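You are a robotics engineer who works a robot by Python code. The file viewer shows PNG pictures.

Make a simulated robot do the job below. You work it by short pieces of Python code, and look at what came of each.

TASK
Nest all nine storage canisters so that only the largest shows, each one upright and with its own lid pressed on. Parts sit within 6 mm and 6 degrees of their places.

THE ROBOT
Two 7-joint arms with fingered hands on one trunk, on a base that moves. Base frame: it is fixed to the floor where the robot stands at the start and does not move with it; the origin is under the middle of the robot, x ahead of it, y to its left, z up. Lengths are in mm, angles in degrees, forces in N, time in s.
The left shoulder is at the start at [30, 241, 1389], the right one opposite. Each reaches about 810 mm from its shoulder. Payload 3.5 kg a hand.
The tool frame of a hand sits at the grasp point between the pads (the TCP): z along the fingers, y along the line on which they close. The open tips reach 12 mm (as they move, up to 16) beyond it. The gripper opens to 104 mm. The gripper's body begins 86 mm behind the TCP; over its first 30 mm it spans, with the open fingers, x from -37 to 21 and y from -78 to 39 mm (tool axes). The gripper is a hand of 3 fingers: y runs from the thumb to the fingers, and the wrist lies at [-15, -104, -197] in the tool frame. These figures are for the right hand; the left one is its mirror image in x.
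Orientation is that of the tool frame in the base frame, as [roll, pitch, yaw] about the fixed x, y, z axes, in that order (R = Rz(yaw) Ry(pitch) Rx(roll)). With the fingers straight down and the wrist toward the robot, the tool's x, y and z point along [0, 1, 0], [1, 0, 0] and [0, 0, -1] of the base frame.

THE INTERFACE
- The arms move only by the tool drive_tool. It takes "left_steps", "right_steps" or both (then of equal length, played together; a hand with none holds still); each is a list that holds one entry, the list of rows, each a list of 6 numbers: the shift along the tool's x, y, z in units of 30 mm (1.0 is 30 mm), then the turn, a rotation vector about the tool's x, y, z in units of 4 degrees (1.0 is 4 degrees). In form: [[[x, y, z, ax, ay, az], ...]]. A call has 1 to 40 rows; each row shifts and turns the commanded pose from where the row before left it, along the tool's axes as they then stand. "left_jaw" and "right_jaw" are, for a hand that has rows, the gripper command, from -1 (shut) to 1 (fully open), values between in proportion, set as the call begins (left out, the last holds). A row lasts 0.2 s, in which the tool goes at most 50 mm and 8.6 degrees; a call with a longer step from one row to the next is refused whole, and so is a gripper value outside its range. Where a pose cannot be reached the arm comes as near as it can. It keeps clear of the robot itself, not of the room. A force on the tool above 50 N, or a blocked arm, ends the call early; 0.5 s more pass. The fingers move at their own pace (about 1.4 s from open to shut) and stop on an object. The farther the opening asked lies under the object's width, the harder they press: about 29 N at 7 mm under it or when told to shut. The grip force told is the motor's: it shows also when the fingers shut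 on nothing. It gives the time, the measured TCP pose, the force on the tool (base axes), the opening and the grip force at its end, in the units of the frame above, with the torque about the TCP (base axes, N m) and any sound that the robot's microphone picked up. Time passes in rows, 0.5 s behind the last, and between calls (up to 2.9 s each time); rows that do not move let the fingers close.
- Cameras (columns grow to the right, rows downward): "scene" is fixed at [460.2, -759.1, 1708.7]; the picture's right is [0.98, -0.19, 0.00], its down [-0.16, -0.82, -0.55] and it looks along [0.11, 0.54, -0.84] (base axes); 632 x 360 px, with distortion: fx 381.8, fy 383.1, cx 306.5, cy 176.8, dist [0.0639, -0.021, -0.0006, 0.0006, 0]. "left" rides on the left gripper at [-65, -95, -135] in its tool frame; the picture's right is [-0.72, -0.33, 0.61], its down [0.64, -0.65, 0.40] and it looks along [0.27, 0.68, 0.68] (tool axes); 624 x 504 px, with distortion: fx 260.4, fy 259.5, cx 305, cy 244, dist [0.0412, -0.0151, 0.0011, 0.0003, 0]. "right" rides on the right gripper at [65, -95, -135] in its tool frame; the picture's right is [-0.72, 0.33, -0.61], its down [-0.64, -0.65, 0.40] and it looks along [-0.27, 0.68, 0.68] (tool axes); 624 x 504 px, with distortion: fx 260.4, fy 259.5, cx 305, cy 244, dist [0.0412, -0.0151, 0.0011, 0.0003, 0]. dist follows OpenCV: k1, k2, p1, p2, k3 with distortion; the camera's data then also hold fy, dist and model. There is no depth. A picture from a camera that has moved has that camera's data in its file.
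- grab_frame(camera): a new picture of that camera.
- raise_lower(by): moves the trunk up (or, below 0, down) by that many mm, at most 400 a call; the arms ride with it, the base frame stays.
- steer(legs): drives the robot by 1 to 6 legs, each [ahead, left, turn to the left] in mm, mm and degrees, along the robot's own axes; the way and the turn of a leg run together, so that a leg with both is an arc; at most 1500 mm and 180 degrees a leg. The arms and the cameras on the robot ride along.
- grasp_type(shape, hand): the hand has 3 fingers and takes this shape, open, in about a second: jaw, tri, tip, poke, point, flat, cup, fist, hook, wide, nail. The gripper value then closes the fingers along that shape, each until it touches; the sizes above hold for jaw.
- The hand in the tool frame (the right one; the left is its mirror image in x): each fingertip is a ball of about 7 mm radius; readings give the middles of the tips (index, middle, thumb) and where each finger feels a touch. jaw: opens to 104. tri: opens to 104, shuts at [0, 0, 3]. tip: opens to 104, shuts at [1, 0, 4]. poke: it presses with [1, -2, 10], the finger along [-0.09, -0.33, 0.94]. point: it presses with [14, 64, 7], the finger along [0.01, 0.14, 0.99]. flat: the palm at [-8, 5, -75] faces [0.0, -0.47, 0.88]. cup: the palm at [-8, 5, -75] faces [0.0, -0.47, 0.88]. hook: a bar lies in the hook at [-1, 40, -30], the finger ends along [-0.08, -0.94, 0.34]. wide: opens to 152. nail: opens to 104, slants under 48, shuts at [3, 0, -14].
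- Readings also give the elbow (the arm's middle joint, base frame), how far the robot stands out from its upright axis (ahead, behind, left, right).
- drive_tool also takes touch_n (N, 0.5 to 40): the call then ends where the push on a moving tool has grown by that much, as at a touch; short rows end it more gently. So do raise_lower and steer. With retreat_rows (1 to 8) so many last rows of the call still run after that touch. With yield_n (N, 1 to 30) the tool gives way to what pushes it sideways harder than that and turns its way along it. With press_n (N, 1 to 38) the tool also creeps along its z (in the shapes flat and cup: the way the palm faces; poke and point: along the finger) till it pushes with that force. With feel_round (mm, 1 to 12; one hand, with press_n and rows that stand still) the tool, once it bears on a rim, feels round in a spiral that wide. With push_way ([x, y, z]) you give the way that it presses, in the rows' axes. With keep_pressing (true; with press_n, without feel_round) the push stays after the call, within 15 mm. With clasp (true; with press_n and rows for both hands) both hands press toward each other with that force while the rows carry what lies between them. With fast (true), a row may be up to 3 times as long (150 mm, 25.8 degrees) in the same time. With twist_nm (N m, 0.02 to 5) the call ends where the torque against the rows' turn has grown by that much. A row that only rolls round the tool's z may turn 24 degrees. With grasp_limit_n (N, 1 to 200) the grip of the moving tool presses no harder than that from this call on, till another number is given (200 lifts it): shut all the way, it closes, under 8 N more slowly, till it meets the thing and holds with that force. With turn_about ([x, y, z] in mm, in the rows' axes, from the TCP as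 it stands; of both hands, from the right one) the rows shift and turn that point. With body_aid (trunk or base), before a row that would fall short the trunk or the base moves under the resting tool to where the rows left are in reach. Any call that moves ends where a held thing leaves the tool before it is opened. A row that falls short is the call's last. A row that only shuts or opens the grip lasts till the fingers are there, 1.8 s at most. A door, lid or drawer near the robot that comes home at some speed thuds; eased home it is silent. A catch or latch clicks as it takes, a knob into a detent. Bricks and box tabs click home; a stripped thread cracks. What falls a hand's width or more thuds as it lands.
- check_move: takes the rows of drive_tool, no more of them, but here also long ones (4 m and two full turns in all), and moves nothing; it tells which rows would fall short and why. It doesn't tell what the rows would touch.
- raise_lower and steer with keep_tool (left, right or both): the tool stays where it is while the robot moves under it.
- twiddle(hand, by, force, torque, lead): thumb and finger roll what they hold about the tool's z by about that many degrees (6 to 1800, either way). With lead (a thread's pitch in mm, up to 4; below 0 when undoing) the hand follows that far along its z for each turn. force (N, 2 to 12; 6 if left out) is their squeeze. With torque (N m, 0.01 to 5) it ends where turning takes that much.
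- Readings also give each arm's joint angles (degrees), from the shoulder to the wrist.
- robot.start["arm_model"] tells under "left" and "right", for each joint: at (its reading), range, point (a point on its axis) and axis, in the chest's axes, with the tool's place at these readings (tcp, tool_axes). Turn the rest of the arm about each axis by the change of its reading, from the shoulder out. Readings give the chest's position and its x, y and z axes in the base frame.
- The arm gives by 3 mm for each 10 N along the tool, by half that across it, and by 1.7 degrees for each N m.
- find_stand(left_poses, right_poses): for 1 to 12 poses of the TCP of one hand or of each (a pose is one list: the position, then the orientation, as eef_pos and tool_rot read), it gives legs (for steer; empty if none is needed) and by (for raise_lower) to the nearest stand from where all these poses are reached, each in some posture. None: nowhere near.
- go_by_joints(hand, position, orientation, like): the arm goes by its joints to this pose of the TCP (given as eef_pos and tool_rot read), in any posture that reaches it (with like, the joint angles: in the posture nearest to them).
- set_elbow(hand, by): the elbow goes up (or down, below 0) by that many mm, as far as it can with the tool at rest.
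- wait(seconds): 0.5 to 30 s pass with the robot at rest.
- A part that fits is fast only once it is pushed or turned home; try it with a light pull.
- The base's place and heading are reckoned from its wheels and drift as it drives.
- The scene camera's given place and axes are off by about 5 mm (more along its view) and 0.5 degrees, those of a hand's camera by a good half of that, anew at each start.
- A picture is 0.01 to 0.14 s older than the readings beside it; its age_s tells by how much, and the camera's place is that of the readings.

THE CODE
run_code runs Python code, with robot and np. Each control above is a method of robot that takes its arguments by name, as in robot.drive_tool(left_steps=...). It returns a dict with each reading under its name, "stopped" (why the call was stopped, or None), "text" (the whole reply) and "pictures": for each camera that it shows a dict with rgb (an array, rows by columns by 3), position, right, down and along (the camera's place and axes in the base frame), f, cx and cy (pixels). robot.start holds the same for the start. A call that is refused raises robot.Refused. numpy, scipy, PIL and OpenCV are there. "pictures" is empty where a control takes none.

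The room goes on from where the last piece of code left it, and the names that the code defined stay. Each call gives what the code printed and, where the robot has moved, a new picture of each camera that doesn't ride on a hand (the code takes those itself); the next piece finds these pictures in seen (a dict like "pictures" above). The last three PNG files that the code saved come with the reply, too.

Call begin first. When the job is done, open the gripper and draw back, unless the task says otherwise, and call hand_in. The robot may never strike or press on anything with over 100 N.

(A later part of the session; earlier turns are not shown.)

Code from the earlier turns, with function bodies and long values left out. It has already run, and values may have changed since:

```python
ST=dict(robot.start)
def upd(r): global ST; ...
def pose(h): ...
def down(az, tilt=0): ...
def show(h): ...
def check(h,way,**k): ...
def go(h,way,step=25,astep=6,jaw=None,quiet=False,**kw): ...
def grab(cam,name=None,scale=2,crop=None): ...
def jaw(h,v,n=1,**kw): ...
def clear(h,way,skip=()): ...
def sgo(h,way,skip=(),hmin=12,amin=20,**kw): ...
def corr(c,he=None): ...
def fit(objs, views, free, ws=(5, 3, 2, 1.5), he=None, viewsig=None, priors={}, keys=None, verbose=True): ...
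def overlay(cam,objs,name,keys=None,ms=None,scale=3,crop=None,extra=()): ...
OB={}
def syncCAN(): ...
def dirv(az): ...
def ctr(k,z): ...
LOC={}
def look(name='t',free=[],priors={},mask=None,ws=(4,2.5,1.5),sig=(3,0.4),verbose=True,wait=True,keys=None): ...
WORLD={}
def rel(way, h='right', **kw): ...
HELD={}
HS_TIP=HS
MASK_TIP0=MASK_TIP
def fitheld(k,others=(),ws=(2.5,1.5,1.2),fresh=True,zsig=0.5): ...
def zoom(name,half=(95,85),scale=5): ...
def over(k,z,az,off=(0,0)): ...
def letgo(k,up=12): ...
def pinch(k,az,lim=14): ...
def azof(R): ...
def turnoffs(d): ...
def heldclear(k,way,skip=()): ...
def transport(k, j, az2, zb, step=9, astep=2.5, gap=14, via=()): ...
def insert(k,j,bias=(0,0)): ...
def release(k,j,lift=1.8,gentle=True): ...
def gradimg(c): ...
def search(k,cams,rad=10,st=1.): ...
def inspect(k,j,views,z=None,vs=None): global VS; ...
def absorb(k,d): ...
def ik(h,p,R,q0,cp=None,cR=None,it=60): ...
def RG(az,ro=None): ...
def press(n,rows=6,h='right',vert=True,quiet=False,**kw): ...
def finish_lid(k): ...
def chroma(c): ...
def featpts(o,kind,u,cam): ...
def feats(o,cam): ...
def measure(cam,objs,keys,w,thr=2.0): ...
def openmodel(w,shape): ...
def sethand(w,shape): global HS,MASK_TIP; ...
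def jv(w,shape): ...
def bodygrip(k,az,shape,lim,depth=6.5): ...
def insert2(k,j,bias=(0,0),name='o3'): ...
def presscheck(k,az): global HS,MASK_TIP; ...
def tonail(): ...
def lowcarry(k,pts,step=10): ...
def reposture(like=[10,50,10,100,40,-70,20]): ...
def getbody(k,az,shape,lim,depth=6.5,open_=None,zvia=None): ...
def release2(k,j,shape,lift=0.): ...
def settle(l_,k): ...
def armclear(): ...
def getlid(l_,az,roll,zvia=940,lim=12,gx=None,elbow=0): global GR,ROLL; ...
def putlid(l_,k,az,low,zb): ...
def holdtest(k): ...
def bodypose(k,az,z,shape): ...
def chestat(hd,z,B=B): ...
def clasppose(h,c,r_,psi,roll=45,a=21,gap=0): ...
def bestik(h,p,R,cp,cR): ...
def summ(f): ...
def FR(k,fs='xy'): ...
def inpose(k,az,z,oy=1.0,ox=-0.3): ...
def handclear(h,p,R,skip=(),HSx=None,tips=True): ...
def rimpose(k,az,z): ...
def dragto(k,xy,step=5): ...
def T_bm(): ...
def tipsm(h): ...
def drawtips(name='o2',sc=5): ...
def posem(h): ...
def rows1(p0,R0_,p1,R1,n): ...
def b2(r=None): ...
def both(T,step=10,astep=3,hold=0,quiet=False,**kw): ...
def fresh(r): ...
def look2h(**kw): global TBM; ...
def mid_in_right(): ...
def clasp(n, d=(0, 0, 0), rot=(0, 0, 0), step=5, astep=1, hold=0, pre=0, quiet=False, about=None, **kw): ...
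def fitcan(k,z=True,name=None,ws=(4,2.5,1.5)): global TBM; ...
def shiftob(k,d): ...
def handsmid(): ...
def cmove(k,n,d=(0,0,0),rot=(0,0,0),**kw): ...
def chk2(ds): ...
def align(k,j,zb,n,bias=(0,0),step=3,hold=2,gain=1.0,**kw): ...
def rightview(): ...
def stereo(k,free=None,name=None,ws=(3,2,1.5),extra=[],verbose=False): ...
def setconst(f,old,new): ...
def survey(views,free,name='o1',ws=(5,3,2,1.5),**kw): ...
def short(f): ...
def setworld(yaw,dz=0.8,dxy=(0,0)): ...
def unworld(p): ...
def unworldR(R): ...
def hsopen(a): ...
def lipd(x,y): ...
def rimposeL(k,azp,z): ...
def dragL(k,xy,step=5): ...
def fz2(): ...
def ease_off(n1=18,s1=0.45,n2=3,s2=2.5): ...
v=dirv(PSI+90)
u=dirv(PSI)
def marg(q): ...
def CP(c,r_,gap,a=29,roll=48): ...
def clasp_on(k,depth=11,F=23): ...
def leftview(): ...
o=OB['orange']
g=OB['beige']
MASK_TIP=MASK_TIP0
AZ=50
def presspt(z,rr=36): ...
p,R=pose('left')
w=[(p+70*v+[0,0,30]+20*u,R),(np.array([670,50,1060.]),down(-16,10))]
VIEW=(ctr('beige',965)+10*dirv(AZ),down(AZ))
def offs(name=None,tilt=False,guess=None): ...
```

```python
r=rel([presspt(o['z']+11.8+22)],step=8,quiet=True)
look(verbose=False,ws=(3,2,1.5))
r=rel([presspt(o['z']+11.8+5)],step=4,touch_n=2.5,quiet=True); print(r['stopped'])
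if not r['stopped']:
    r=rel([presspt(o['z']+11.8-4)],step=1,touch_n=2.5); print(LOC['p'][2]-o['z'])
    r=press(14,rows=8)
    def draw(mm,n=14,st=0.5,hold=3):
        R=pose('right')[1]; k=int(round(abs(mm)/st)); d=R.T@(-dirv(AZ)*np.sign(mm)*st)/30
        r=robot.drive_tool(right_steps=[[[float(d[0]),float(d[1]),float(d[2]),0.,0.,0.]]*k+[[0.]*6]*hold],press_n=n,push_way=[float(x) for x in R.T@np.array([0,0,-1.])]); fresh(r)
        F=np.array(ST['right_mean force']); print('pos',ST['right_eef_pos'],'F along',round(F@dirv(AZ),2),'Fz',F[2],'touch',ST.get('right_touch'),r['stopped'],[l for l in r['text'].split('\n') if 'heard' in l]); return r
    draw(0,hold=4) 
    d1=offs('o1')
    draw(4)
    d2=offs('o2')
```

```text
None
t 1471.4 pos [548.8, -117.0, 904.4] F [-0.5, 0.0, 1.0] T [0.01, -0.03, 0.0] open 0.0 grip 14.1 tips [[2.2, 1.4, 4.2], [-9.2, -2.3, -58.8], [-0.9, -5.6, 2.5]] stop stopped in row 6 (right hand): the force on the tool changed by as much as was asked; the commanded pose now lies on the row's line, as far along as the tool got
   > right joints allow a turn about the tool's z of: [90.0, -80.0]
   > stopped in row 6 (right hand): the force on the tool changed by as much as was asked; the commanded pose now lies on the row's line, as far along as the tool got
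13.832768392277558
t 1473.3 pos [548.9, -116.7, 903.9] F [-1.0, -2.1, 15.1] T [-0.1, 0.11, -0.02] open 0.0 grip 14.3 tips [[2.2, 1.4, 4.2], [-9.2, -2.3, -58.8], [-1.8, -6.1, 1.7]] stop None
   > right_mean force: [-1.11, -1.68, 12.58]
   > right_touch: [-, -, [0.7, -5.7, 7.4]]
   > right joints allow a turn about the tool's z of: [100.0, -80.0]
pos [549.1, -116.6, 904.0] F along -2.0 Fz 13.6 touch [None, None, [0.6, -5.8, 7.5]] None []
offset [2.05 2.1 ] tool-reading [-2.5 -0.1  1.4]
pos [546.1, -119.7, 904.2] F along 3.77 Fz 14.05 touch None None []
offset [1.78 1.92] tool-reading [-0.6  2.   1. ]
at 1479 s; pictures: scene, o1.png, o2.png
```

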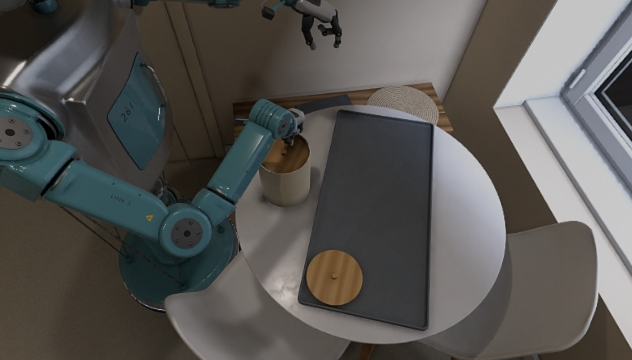

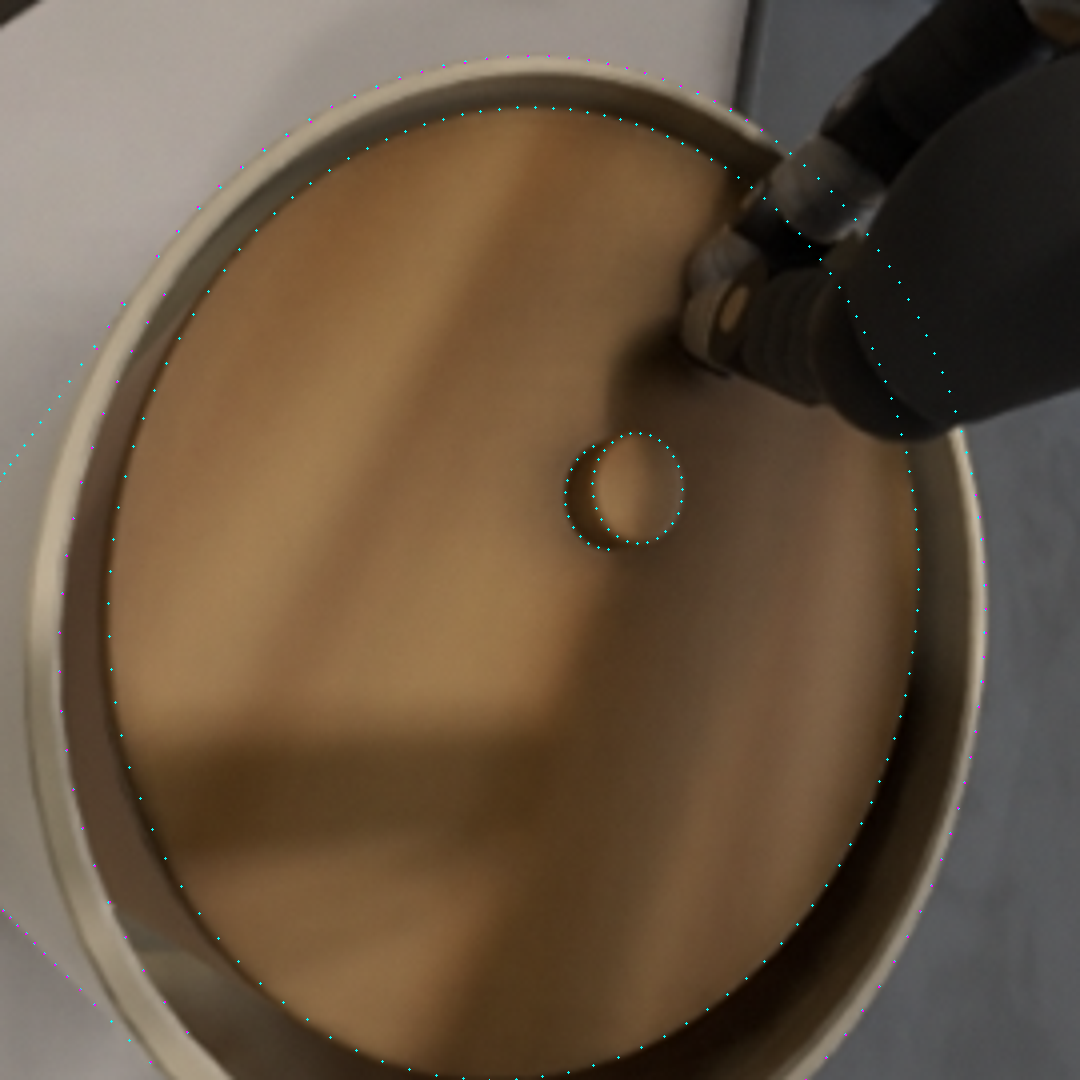

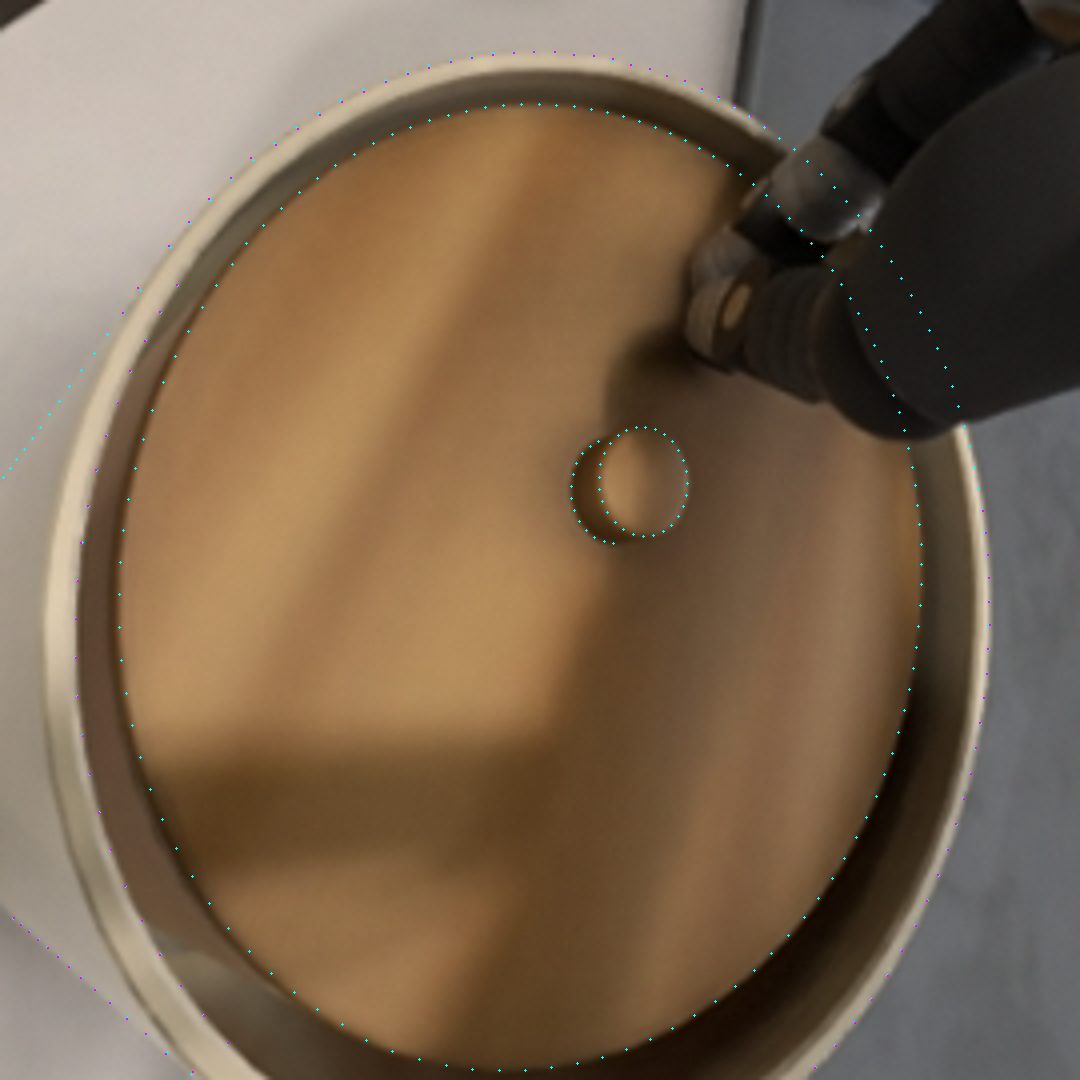

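```python
for i in range(4):
    draw(2,n=15)
    d2=offs('o2'); print('   tool - orange',(LOC['p']-ctr('orange',o['z'])).round(1))
    if d2@dirv(AZ)[:2]<0.4: break
```

```text
pos [546.1, -118.9, 904.2] F along 5.45 Fz 15.24 touch None None []
offset [1.53 1.69] tool-reading [-1.2  0.8  1. ]
   tool - orange [22.5 27.1 13.2]
pos [545.4, -121.8, 905.0] F along 4.88 Fz 15.28 touch None None []
offset [1.32 1.48] tool-reading [-0.8  3.6  0.2]
   tool - orange [22.5 27.1 13.2]
pos [543.2, -122.8, 904.7] F along 4.12 Fz 15.28 touch None None []
offset [1.14 1.27] tool-reading [-0.6  1.4  0.4]
   tool - orange [20.6 24.2 13.1]
pos [542.5, -124.9, 905.3] F along 5.35 Fz 15.2 touch None None []
offset [0.93 0.97] tool-reading [-0.8  3.1  0.2]
   tool - orange [19.9 24.  13.5]
at 1489 s; pictures: scene, o2.png
```

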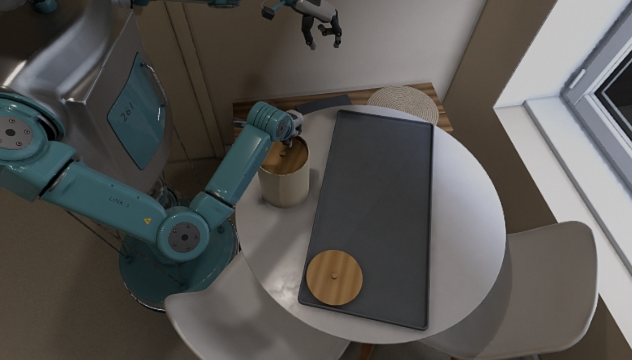

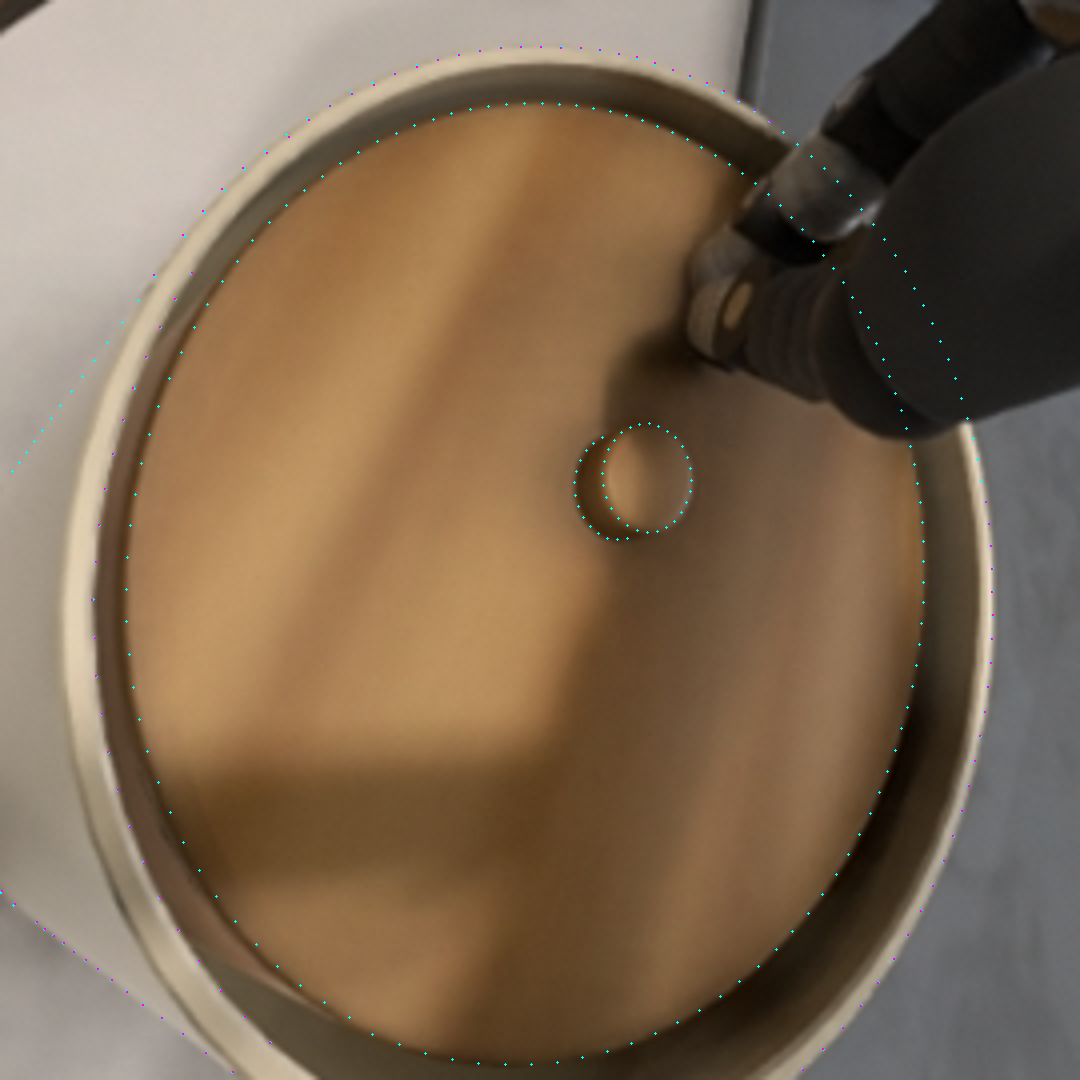

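```python
for i in range(6):
    draw(2,n=15)
    d2=offs('o2'); print('   tool - orange',(LOC['p']-ctr('orange',o['z'])).round(1))
    if d2@dirv(AZ)[:2]<-0.4: break
draw(-2.5,n=12)
r=press(2,rows=12,quiet=True)
p,R=pose('right'); go('right',[(p+[0,0,45],R)],step=5,quiet=True)
r=sgo('right',[(unworld(VIEW[0]),unworldR(VIEW[1]))],quiet=True,skip=('beige','orange'))
d0=offs('o1'); d0=offs('o1'); show('right')
```

```text
pos [541.5, -126.3, 903.7] F along 4.66 Fz 15.06 touch None None []
offset [1.76 2.06] tool-reading [-0.5  3.2  1.8]
   tool - orange [18.3 21.7 13.5]
pos [539.0, -128.6, 905.1] F along 4.43 Fz 15.14 touch None None []
offset [2.11 2.09] tool-reading [1.1 5.4 0.9]
   tool - orange [17.  21.5 14. ]
pos [538.3, -128.7, 904.6] F along 5.13 Fz 14.97 touch None None []
offset [2.23 2.44] tool-reading [0.1 0.9 1.7]
   tool - orange [15.2 16.6 14.3]
pos [538.2, -131.5, 904.5] F along 4.83 Fz 15.26 touch None None []
offset [2.49 2.92] tool-reading [-1.6  3.7  1.6]
   tool - orange [13.2 16.1 14.1]
pos [536.2, -131.6, 904.4] F along 4.34 Fz 15.55 touch None None []
offset [2.77 3.14] tool-reading [-0.6  0.8  0.8]
   tool - orange [12.  12.8 13.2]
pos [533.1, -134.1, 902.8] F along 5.0 Fz 14.95 touch None None []
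offset [2.9  3.11] tool-reading [1.  2.9 2.9]
   tool - orange [10.4 12.4 13.7]
pos [533.4, -134.2, 902.8] F along 1.64 Fz 11.88 touch None None []
offset [3.16 4.25] tool-reading [0.3 3.5 3.4]
offset [3.27 5.86] tool-reading [0.3 3.3 3.7]
right t 1514.3 pos [524.9, -141.9, 965.1] rot [179.8, -0.2, 139.9] F [-0.8, 0.7, 0.5] T [0.01, -0.02, 0.0] open 0.0 grip 14.3 elbow [294.6, -417.8, 1052.2] q [59.2, 15.6, -54.5, 103.1, 55.2, -79.8, 1.8] chest [119.9, -57.9, 1220.1] stop None
at 1514 s; pictures: scene, o2.png, o1.png
```

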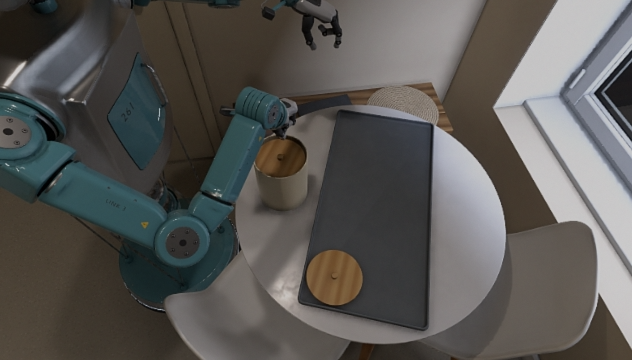

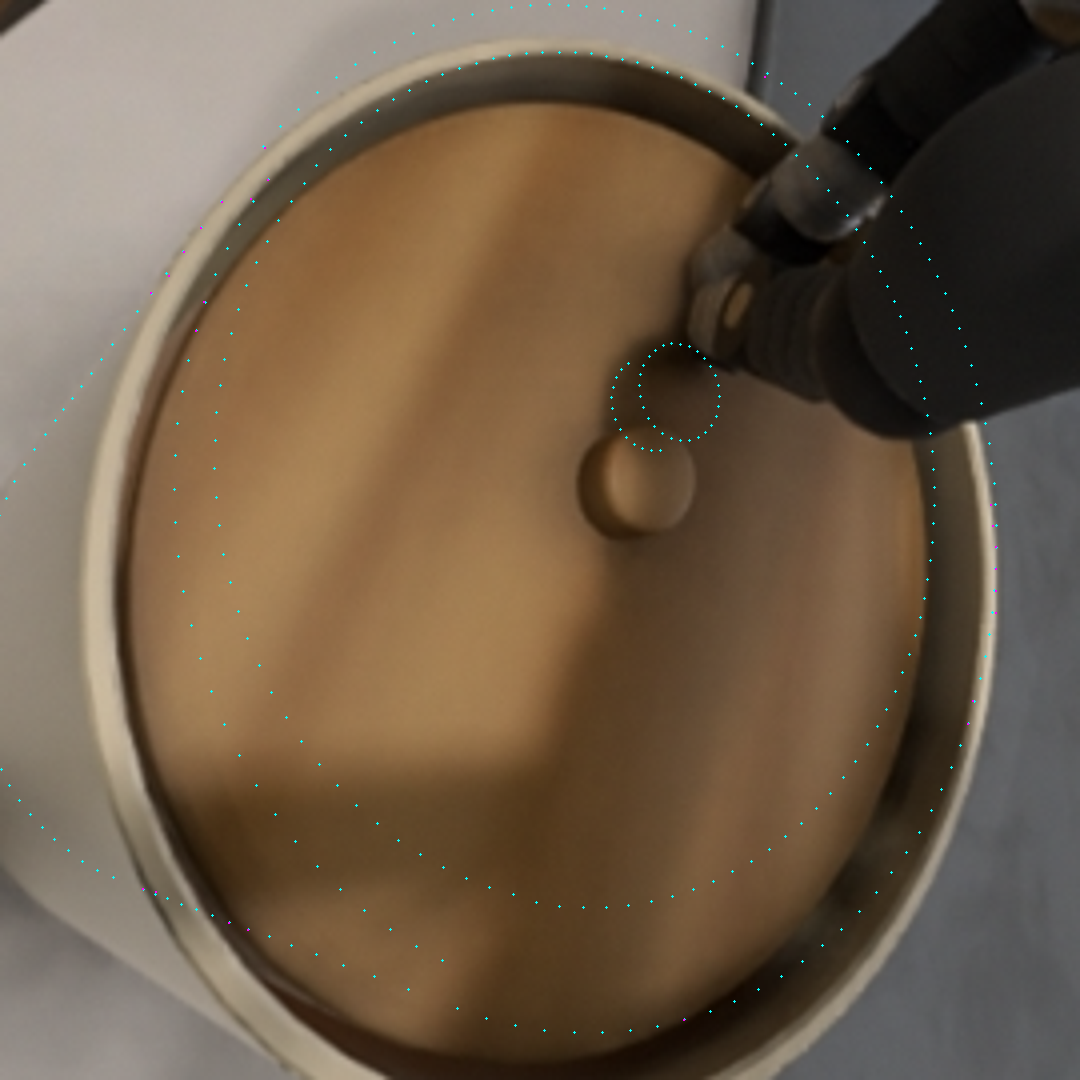

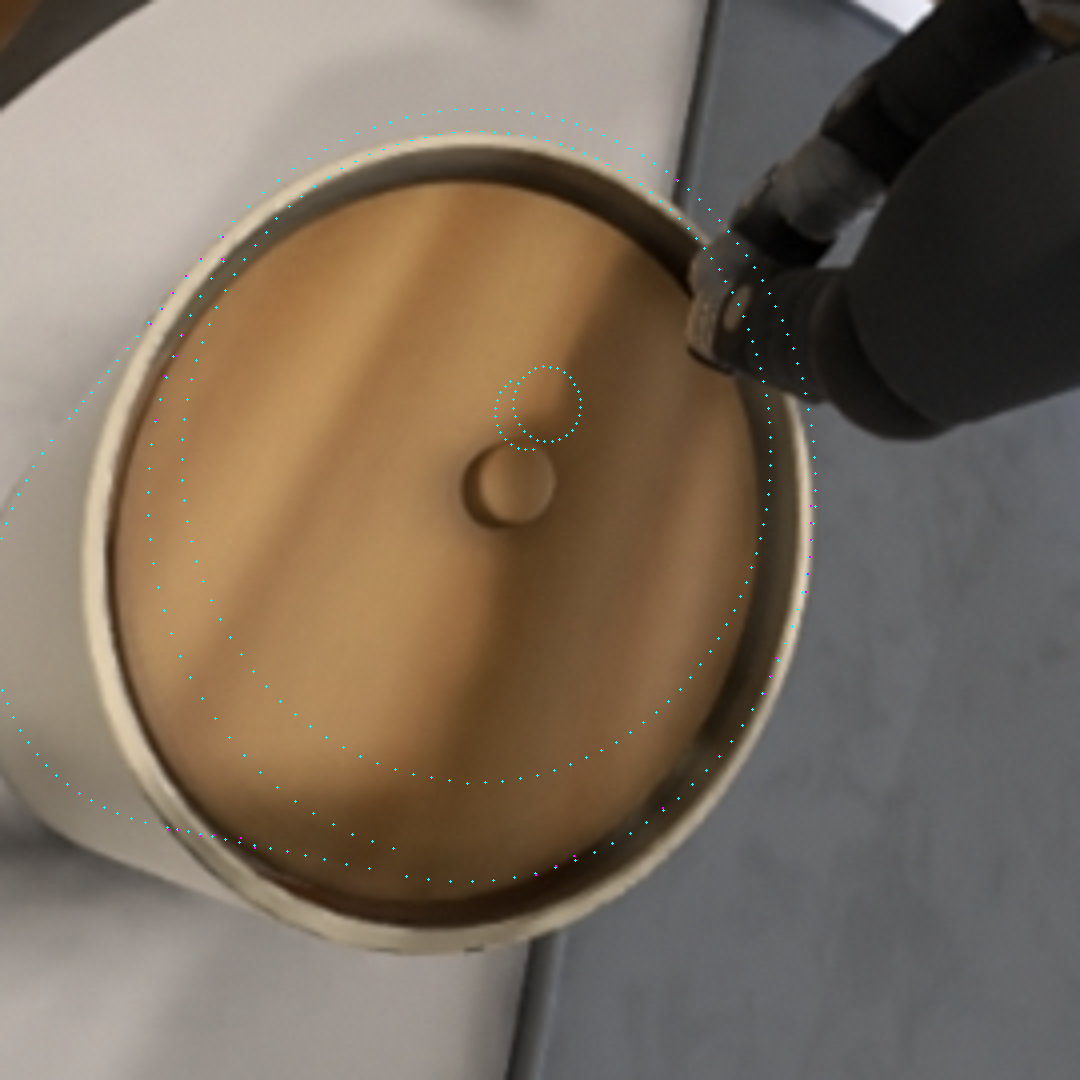

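```python
short(search)
c=grab('right'); c['mask']=MASK_TIP; Rw,tw=WORLD['T']; c['position']=Rw@c['position']+tw
for a in ('right','down','along'): c[a]=Rw@c[a]
c0=dict(corr(c),cam='scene')
o.update(x=508.,y=-161.,z=892.0); g.update(x=509.,y=-160.)
search('orange',[c0],8); print(o['x'],o['y'])
g.update(x=o['x']+1,y=o['y']+1)
cams,M,x=fit(OB,[c0],FR('orange'),ws=(4,2.5,1.5),keys=['orange'],verbose=True)
cams,M,x=fit(OB,[c0],FR('beige'),ws=(3,2,1.2),keys=['beige'],verbose=True)
print(o['x'],o['y'],g['x'],g['y'],'offset',o['x']-g['x'],o['y']-g['y'])
overlay(c0,OB,'o1',keys=['orange','beige'],ms=M[0],scale=4,crop=(90,230,360,500))
```

```text
search : OB;k;subscr;store_ o;np;attr array;np;attr arange;rad;unary_negative;rad;0.1;op +;st;call;get_iter;_and_clear a;_and_clear b;swap;build_list;swap;get_iter;for_iter to L4;store_ a;np;attr arange;rad;unary_negative;rad;0.1;op +;st;call;get_iter;get_iter;for_iter to L3;store__ b, a;b;0;build_tuple;list_append;jump_backward to L2;end_for;jump_backward to L1;end_for;swap;store_ b;store_ a;call;store_ D;np;attr zeros;len;D;call;call;store_ sc;cams;get_iter;extended_arg;for_iter to L10;store_ c;gradimg;c;call;unpack_sequence;store__store_ gx, gy;feats;_ o, c;call;get_iter;extended_arg;for_iter to L9;unpack_sequence;store__store_ kind, u;featpts;_ o, kind;_ u, c;call;store_ P;proj;_ c, P;call;store_ uv;proj;c;featpts;_ o, kind;u;0.001;op +;c;call;call;uv;op -;store_ tg;tg;np;attr linalg;attr norm;tg;1;True;('axis', 'keepdims');call_kw;1e-12;op +;op /=;store_ tg;hidden;_ P, c;OB;k;call;unary_invert;uv;None;None;build_slice;0;build_tuple;subscr;15;compare_op >;op &;uv;None;None;build_slice;0;build_tuple;subscr;608;compare_op <;op &;uv;None;None;build_slice;1;build_tuple;subscr;15;compare_op >;op &;uv;None;None;build_slice;1;build_tuple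;subscr;488;compare_op <;op &;store_ ok;c;attr get;'mask';call;pop_jump_if_none to L7;np;attr clip;np;attr round;uv;call;attr astype;int;call;0;623;503;build_list;call;store_ ii;ok;c;'mask';subscr;ii;None;None;build_slice;1;build_tuple;subscr;ii;None;None;build_slice;0;build_tuple;subscr;build_tuple;subscr;unary_invert;op &=;store_ ok;ok;attr any;call;pop_jump_if_true to L8;extended_arg;jump_backward to L6;proj;_ c, P;ok;subscr;None;subscr;D;None;None;build_slice;None;build_tuple;subscr;op +;attr reshape;-1;3;call;call;attr reshape;len;D;call;-1;2;call;store_ Q;np;attr clip;np;attr round;Q;call;attr astype;int;call;0;623;503;build_list;call;store_ ii;gx;ii;(Ellipsis, 1);subscr;ii;(Ellipsis, 0);subscr;build_tuple;subscr;tg;ok;subscr;None;None;None;build_slice;1;None;build_tuple;subscr;op *;gy;ii;(Ellipsis, 1);subscr;ii;(Ellipsis, 0);subscr;build_tuple;subscr;tg;ok;subscr;None;None;None;build_slice;0;None;build_tuple;subscr;op *;op -;store_ g;sc;np;attr minimum;np;attr linalg;attr norm;g;2;('axis',);call_kw;8;call;attr sum;1;call;op +=;store_ sc;extended_arg;jump_backward to L6;end_for;extended_arg;jump_backward to L5;end_for;_ D, sc;attr argmax;call;subscr;store_ d;o;'x';copy;copy;subscr;d;0;subscr;op +=;swap;swap;store_subscr;o;'y';copy;copy;subscr;d;1;subscr;op +=;swap;swap;store_subscr;d;None;2;slice;return_value;swap;swap;store_ b;store_ a;reraise
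513.0 -159.0
n 124 med|r| 0.231 inl 0.99
n 144 med|r| 0.307 inl 0.92
512.5241656987711 -159.02558447925955 512.8993244088681 -158.34257253276922 offset -0.3751587100970255 -0.6830119464903248
at 1514 s; pictures: o1.png
```

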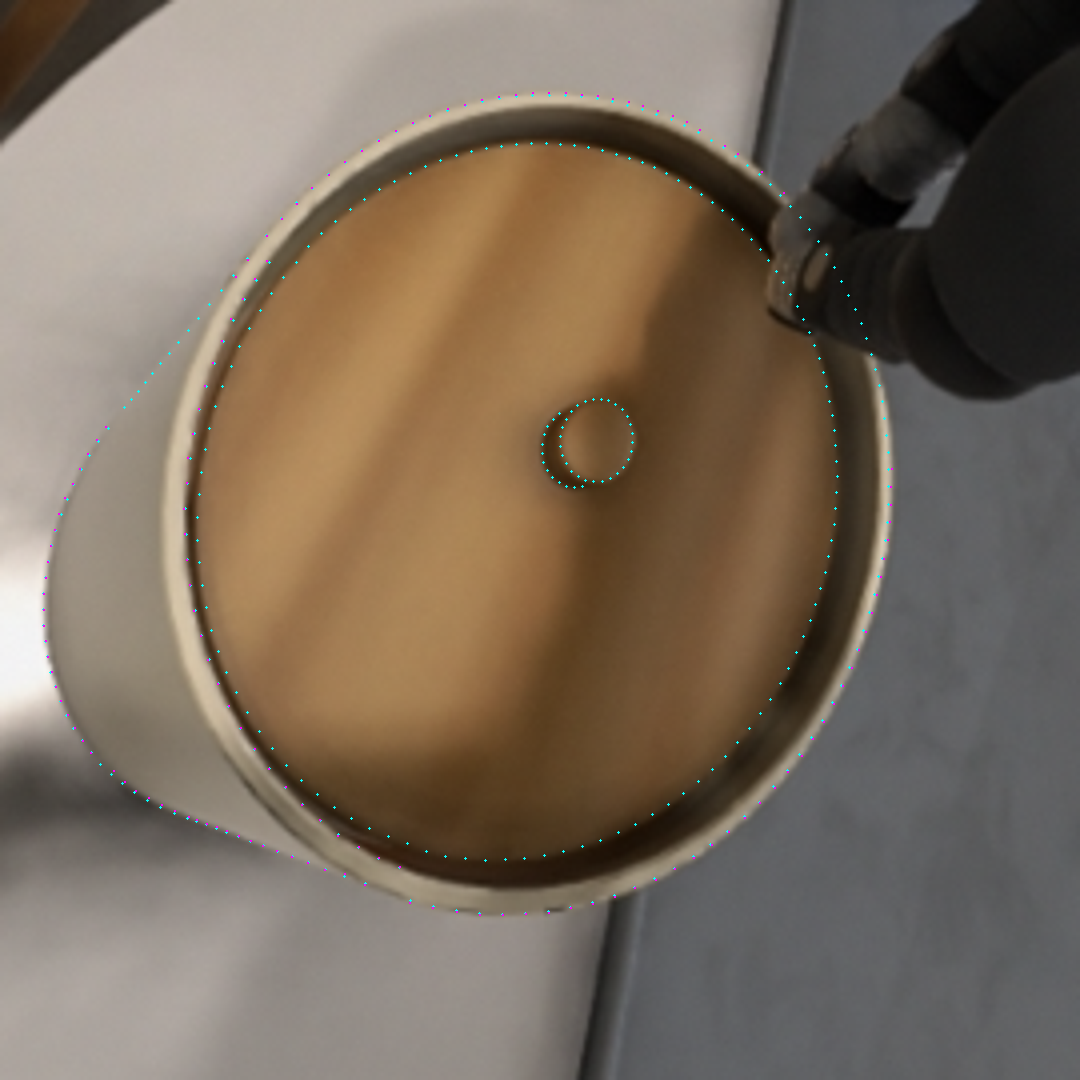

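```python
syncCAN()
r=sgo('right',[(unworld(ctr('beige',975)),down(15))],quiet=True,skip=('beige','orange'))
look(free=FR('orange')+FR('beige'),ws=(2.5,1.5),verbose=True); print(o['x'],o['y'],g['x'],g['y'])
zoom('o2',half=(200,180),scale=2.6)
setconst(presscheck,22,20)
presscheck('orange',15); show('right')
p,R=pose('right'); go('right',[(np.r_[p[:2],975],R)],step=10,quiet=True)
look(free=FR('orange',('x','y','z'))+FR('beige'),ws=(2.5,1.5),verbose=True); print('top - beige',(ctr('orange',o['z'])-ctr('beige',g['z'])).round(2),g['x'],g['y'])
zoom('o1',half=(200,180),scale=2.6)
```

```text
n 408 med|r| 0.127 inl 0.94
tool in model [ 512.36 -158.21  974.53] [-179.85    0.07  105.19] minus reading [-0.74  1.69  0.23] [0.11 0.08 0.29]
510.9313802685134 -159.52802241135325 511.5775512453093 -158.32977469356047
touch knob top under rim 3.4100637571743846
t 1526.9 pos [511.8, -161.0, 906.4] F [-2.0, -3.1, 19.2] T [-0.01, 0.25, -0.03] open 9.4 grip 8.5 tips [[1.2, 11.0, 4.2], [-8.0, -3.2, -55.3], [-2.0, -14.2, 3.1]] stop None
   > right_mean force: [-1.63, -1.55, 15.66]
   > right_touch: [[1.8, 9.6, 6.4], -, [0.8, -14.8, 8.6]]
   > right joints allow a turn about the tool's z of: [50.0, -200.0]
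no new snap
right t 1528.4 pos [511.3, -162.1, 918.4] rot [179.8, 0.4, 104.9] F [-1.1, -0.1, 0.5] T [-0.02, -0.02, 0.0] open 7.5 grip 8.5 elbow [259.2, -408.9, 1007.3] q [49.4, 16.2, -58.8, 113.2, 24.8, -87.8, 38.2] chest [118.5, -58.5, 1219.3] stop stopped in row 6 (right hand): the held thing left the tool; the commanded pose is now the measured one
n 419 med|r| 0.085 inl 1.0
tool in model [ 510.8  -160.22  975.01] [179.88   0.28 105.27] minus reading [-0.3   2.88  0.71] [0.09 0.1  0.37]
top - beige [ -0.14  -1.19 -11.94] 511.72379146966085 -158.32766821978348
at 1531 s; pictures: scene, o2.png, o1.png
```

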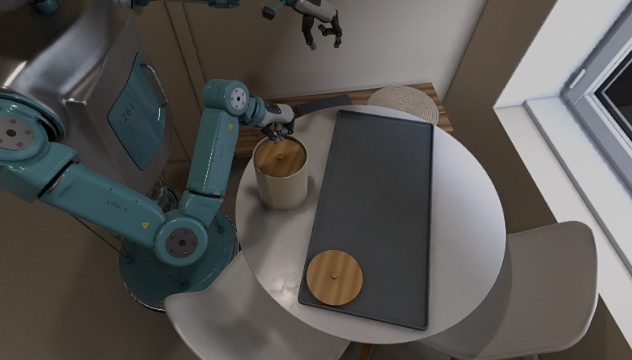

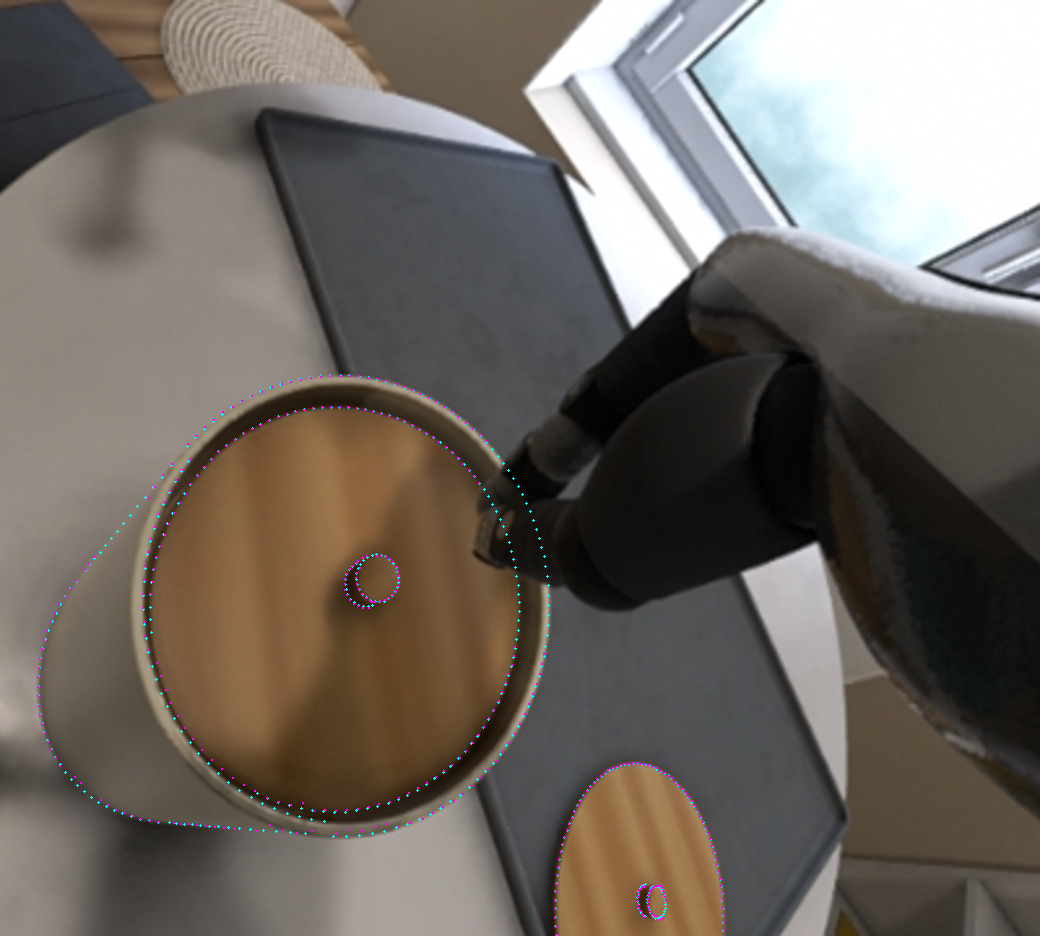

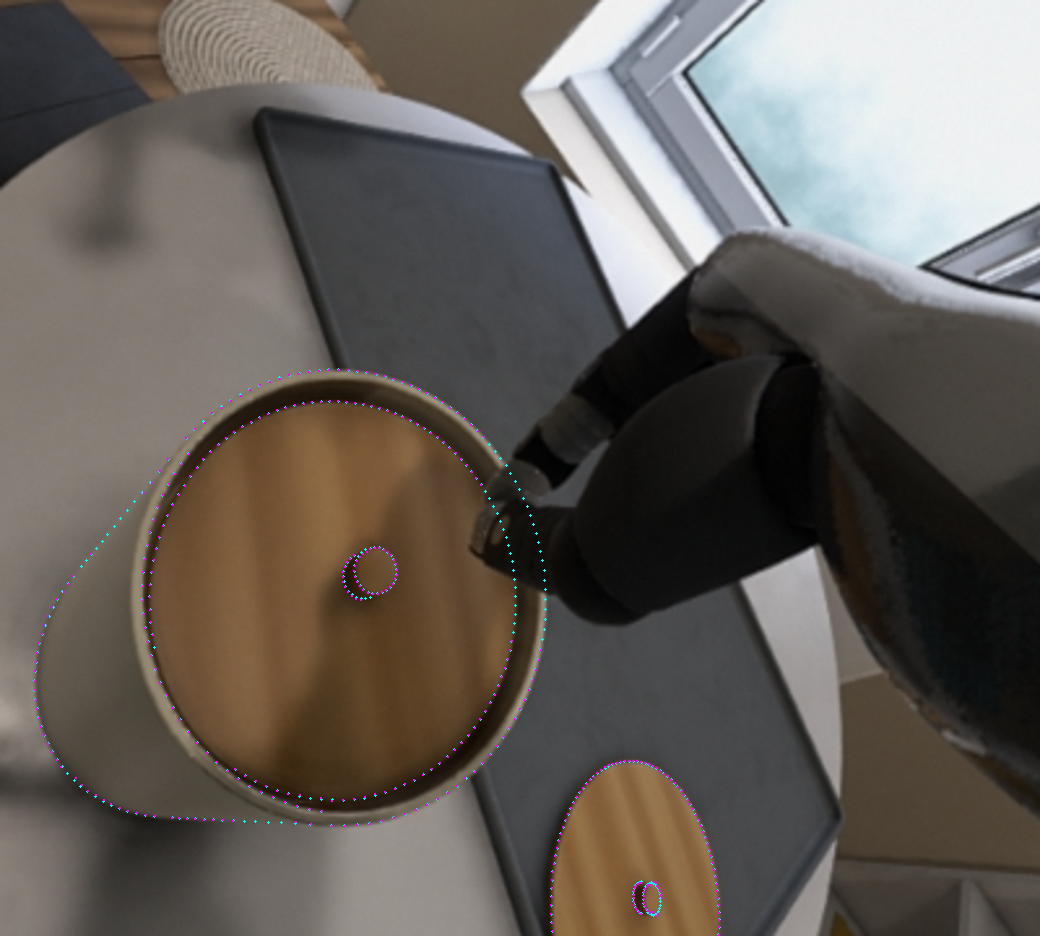

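```python
absorb('orange',np.array([-0.3,-1.0])); g['z']=902.9; syncCAN()
tonail()
r=sgo('right',[(np.array([560,-330,1020.]),down(0))],quiet=True); show('right')
r=upd(robot.raise_lower(by=-45)); print(r['stopped'],ST['chest position'],ST['right_eef_pos'],ST['left_eef_pos'])
for az,roll in ((10,0),(-5,0),(-20,0)):
    ROLL=roll; w=[over('a',960,az,(1.2,-1)),over('a',740,az,(1.2,-1))]
    print(az,check('right',w).split('\n')[0],clear('right',w,skip=('table',)))
```

```text
{'red': [0.9, -4.6], 'lg': [0.5, -2.3], 'blue': [-0.6, -0.2], 'yellow': [-1.7, 2.4], 'gray': [0.5, 3.7], 'pink': [-1.3, 1.0], 'green': [-2.7, -1.4], 'orange': [-0.3, -1.0]}
right t 1535.9 pos [559.4, -329.0, 1020.2] rot [180.0, -0.1, 89.9] F [-0.1, 0.2, 0.7] T [-0.01, -0.01, -0.01] open 21.9 grip 0.1 elbow [263.1, -478.3, 1070.7] q [58.8, 27.7, -39.0, 108.5, 39.1, -95.4, 32.2] chest [118.5, -58.6, 1219.4] stop None
None [130.3, -62.0, 1175.0] [559.5, -329.4, 976.1] [671.7, 51.5, 1016.2]
10 every row is in reach ({'hand': (140, 'beige'), 'arm': (77, 'chair')}, np.float64(0.0), array([ 41.83,  26.78, -29.16,  68.93,  47.85, -52.35, -14.73]))
-5 every row is in reach ({'hand': (121, 'beige'), 'arm': (69, 'chair')}, np.float64(0.0), array([ 39.42,  26.77, -31.12,  75.12,  31.78, -52.75,  10.85]))
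-20 every row is in reach ({'hand': (100, 'beige'), 'arm': (65, 'chair')}, np.float64(0.0), array([ 38.97,  25.51, -33.83,  78.24,  17.3 , -57.72,  33.97]))
at 1537 s; pictures: scene
```

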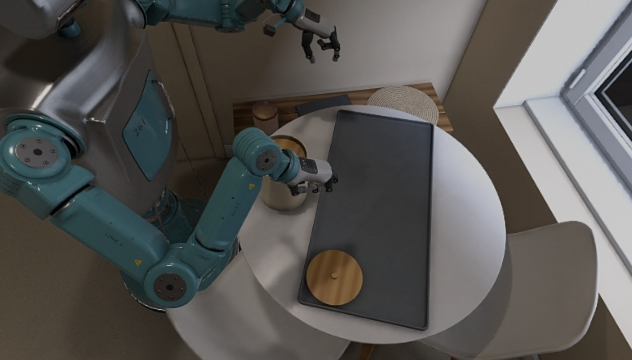

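```python
print(getlid('a',10,0,zvia=960))
```

```text
every row is in reach ({'hand': (149, 'beige'), 'arm': (76, 'chair')}, np.float64(0.0), array([ 41.46,  26.96, -29.28,  69.29,  47.81, -52.11, -14.51])) (np.float64(144.39704662605124), 'chair')
every row is in reach ({'hand': (149, 'beige'), 'arm': (76, 'chair')}, np.float64(0.0), array([ 41.42,  26.94, -29.2 ,  69.32,  47.76, -52.15, -14.54])) (np.float64(103.13179348545492), 'chair')
(np.float64(82.87791058714299), 'chair')
touch [599.0, -451.7, 739.1] [None, None, [-0.4, -20.7, -7.6]]
a in tool [ 1.76 -1.72 -4.87] tilt in tool (about x,y) [ 2.37 -1.91]
t 1555.4 pos [597.8, -452.6, 738.4] F [-0.7, -1.2, 1.4] T [0.04, -0.03, 0.02] open 11.0 grip 6.4 tips [[3.4, 11.4, -14.0], [-9.0, -3.5, -58.2], [2.6, -14.1, -14.4]] stop None
   > right_mean force: [-0.72, -1.32, 3.16]
   > right_touch: [[4.6, 6.4, -11.9], -, [3.2, -8.9, -12.7]]
   > right joints allow a turn about the tool's z of: [120.0, -40.0]
relieved [-0.12, -0.28, 1.1]
t 1557.0 pos [597.8, -452.9, 738.7] F [0.3, -0.2, 0.9] T [0.02, 0.01, -0.05] open 10.3 grip 12.1 tips [[3.2, 11.2, -12.7], [-9.0, -3.5, -58.2], [2.6, -14.1, -14.4]] stop None
   > right_mean force: [0.47, -0.19, 0.78]
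   > right_touch: [[3.7, 6.6, -9.7], -, [4.2, -9.3, -11.1]]
   > right joints allow a turn about the tool's z of: [120.0, -40.0]
a in tool [ 3.1  -0.57 -5.33] tilt in tool (about x,y) [ 2.04 -2.08]
t 1558.6 pos [596.6, -451.4, 746.4] F [-1.5, 0.7, -0.7] T [0.02, 0.04, -0.02] open 9.9 grip 12.1 tips [[5.2, 11.8, -12.9], [-9.0, -3.5, -58.2], [2.6, -14.1, -14.4]] stop None
   > right_touch: [[4.6, 6.5, -9.8], -, [2.4, -8.2, -11.2]]
   > right joints allow a turn about the tool's z of: [120.0, -40.0]
mean force [-0.11, -0.04, -0.38] grip 12.1 open 9.4
n 126 med|r| 0.151 inl 0.94
tool in model [ 599.92 -448.42  748.06] [177.95  -2.22 100.09] minus reading [2.12 2.18 0.86] [0.01 0.06 0.2 ]
a in tool [ 3.6  -1.14 -4.88] tilt in tool (about x,y) [ 1.18 -0.86]
a {'type': 'lid', 'x': 598.03, 'y': -445.29, 'z': 753.04, 'r': 71.9, 'h': 4.0, 'kr': 7.62, 'kh': 8.46, 'held': 1.0, 'tx': 1.49, 'ty': -0.61}
bottom centre [ 598.07 -445.18  749.04]
True
at 1562 s; pictures: scene, o1.png
```

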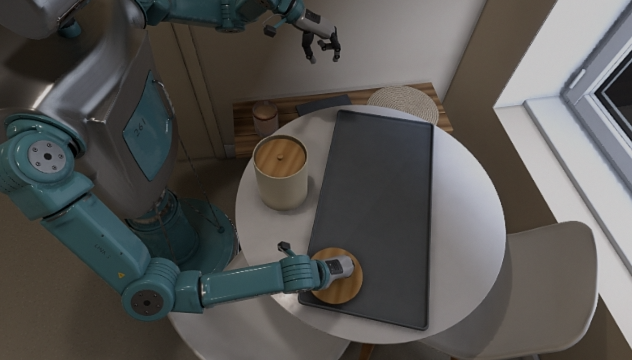

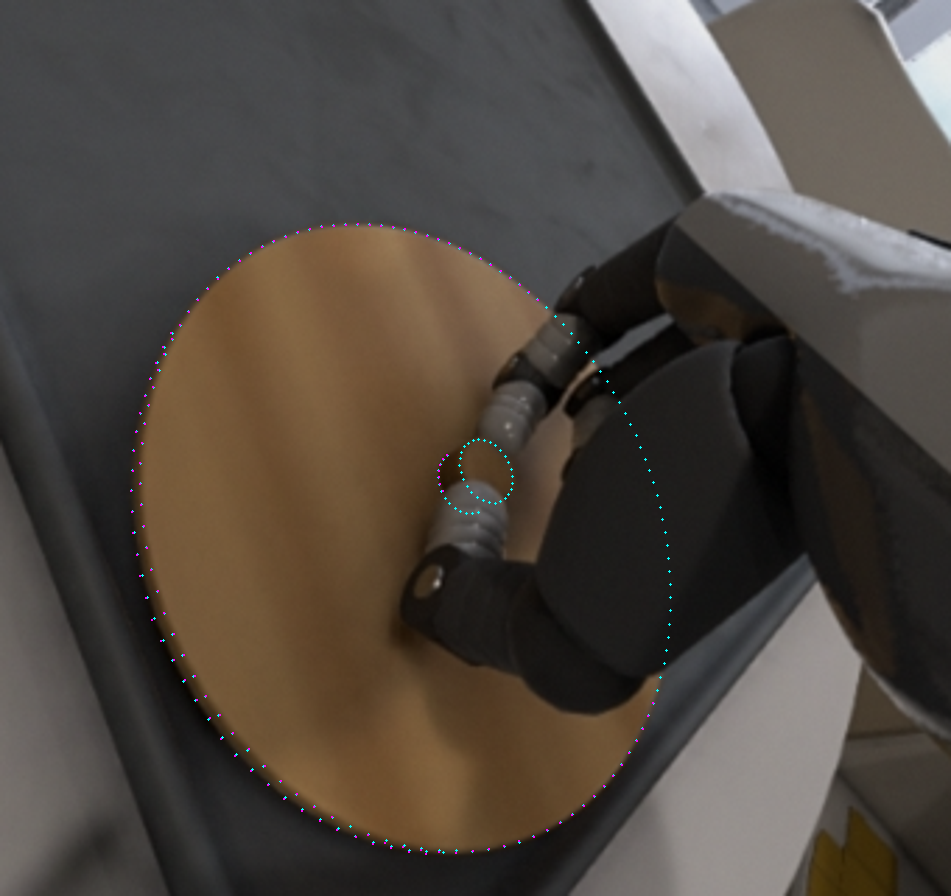

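```python
h0=HELD['a'][0].copy(); fresh(robot.wait(seconds=4)); fitheld('a'); print('moved in hand',(HELD['a'][0]-h0).round(2))
if np.linalg.norm(HELD['a'][0]-h0)<1.0:
    ok=transport('a','beige',20,921)
    if ok:
        fitheld('a',['beige']); zoom('o1',half=(220,200),scale=2.4)
```

```text
n 125 med|r| 0.141 inl 0.96
tool in model [ 599.89 -448.4   747.64] [177.97  -2.23 100.09] minus reading [2.09 2.2  0.54] [0.01 0.07 0.2 ]
a in tool [ 3.62 -1.1  -4.87] tilt in tool (about x,y) [ 1.2  -0.92]
a {'type': 'lid', 'x': 598.04, 'y': -445.25, 'z': 752.6, 'r': 71.9, 'h': 4.0, 'kr': 7.62, 'kh': 8.46, 'held': 1.0, 'tx': 1.43, 'ty': -0.59}
bottom centre [ 598.08 -445.15  748.6 ]
moved in hand [0.01 0.04 0.01]
every row is in reach {'hand': (22, 'beige'), 'arm': (82, 'chair')} (np.float64(17.0), 'beige') [ 48.59  12.16 -48.43 118.51  27.43 -95.65  28.64]
t 1578.8 pos [514.0, -163.2, 922.4] F [0.3, -0.6, -0.6] T [-0.01, -0.01, 0.0] open 9.2 grip 11.6 tips [[5.0, 11.3, -12.7], [-9.0, -3.5, -58.2], [3.2, -14.1, -14.7]] stop None
   > right_touch: [[4.9, 6.5, -9.8], -, [4.6, -9.8, -12.7]]
   > right joints allow a turn about the tool's z of: [40.0, -210.0]
n 174 med|r| 0.097 inl 0.97
tool in model [ 513.59 -160.89  920.59] [178.15  -1.04 109.56] minus reading [-0.51  2.31 -1.81] [-0.16 -0.01  0.36]
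a in tool [ 3.81 -1.05 -4.56] tilt in tool (about x,y) [ 1.68 -0.94]
a {'type': 'lid', 'x': 511.21, 'y': -157.78, 'z': 925.18, 'r': 71.9, 'h': 4.0, 'kr': 7.62, 'kh': 8.46, 'held': 1.0, 'tx': 0.16, 'ty': -0.13}
beige {'type': 'can', 'x': 512.56, 'y': -158.1, 'z': 902.9, 'r': 72.0, 'h': 171.8, 'w': 3.0, 'tx': 0.0, 'ty': 0.0}
bottom centre [ 511.22 -157.77  921.18]
at 1579 s; pictures: scene, o1.png
```

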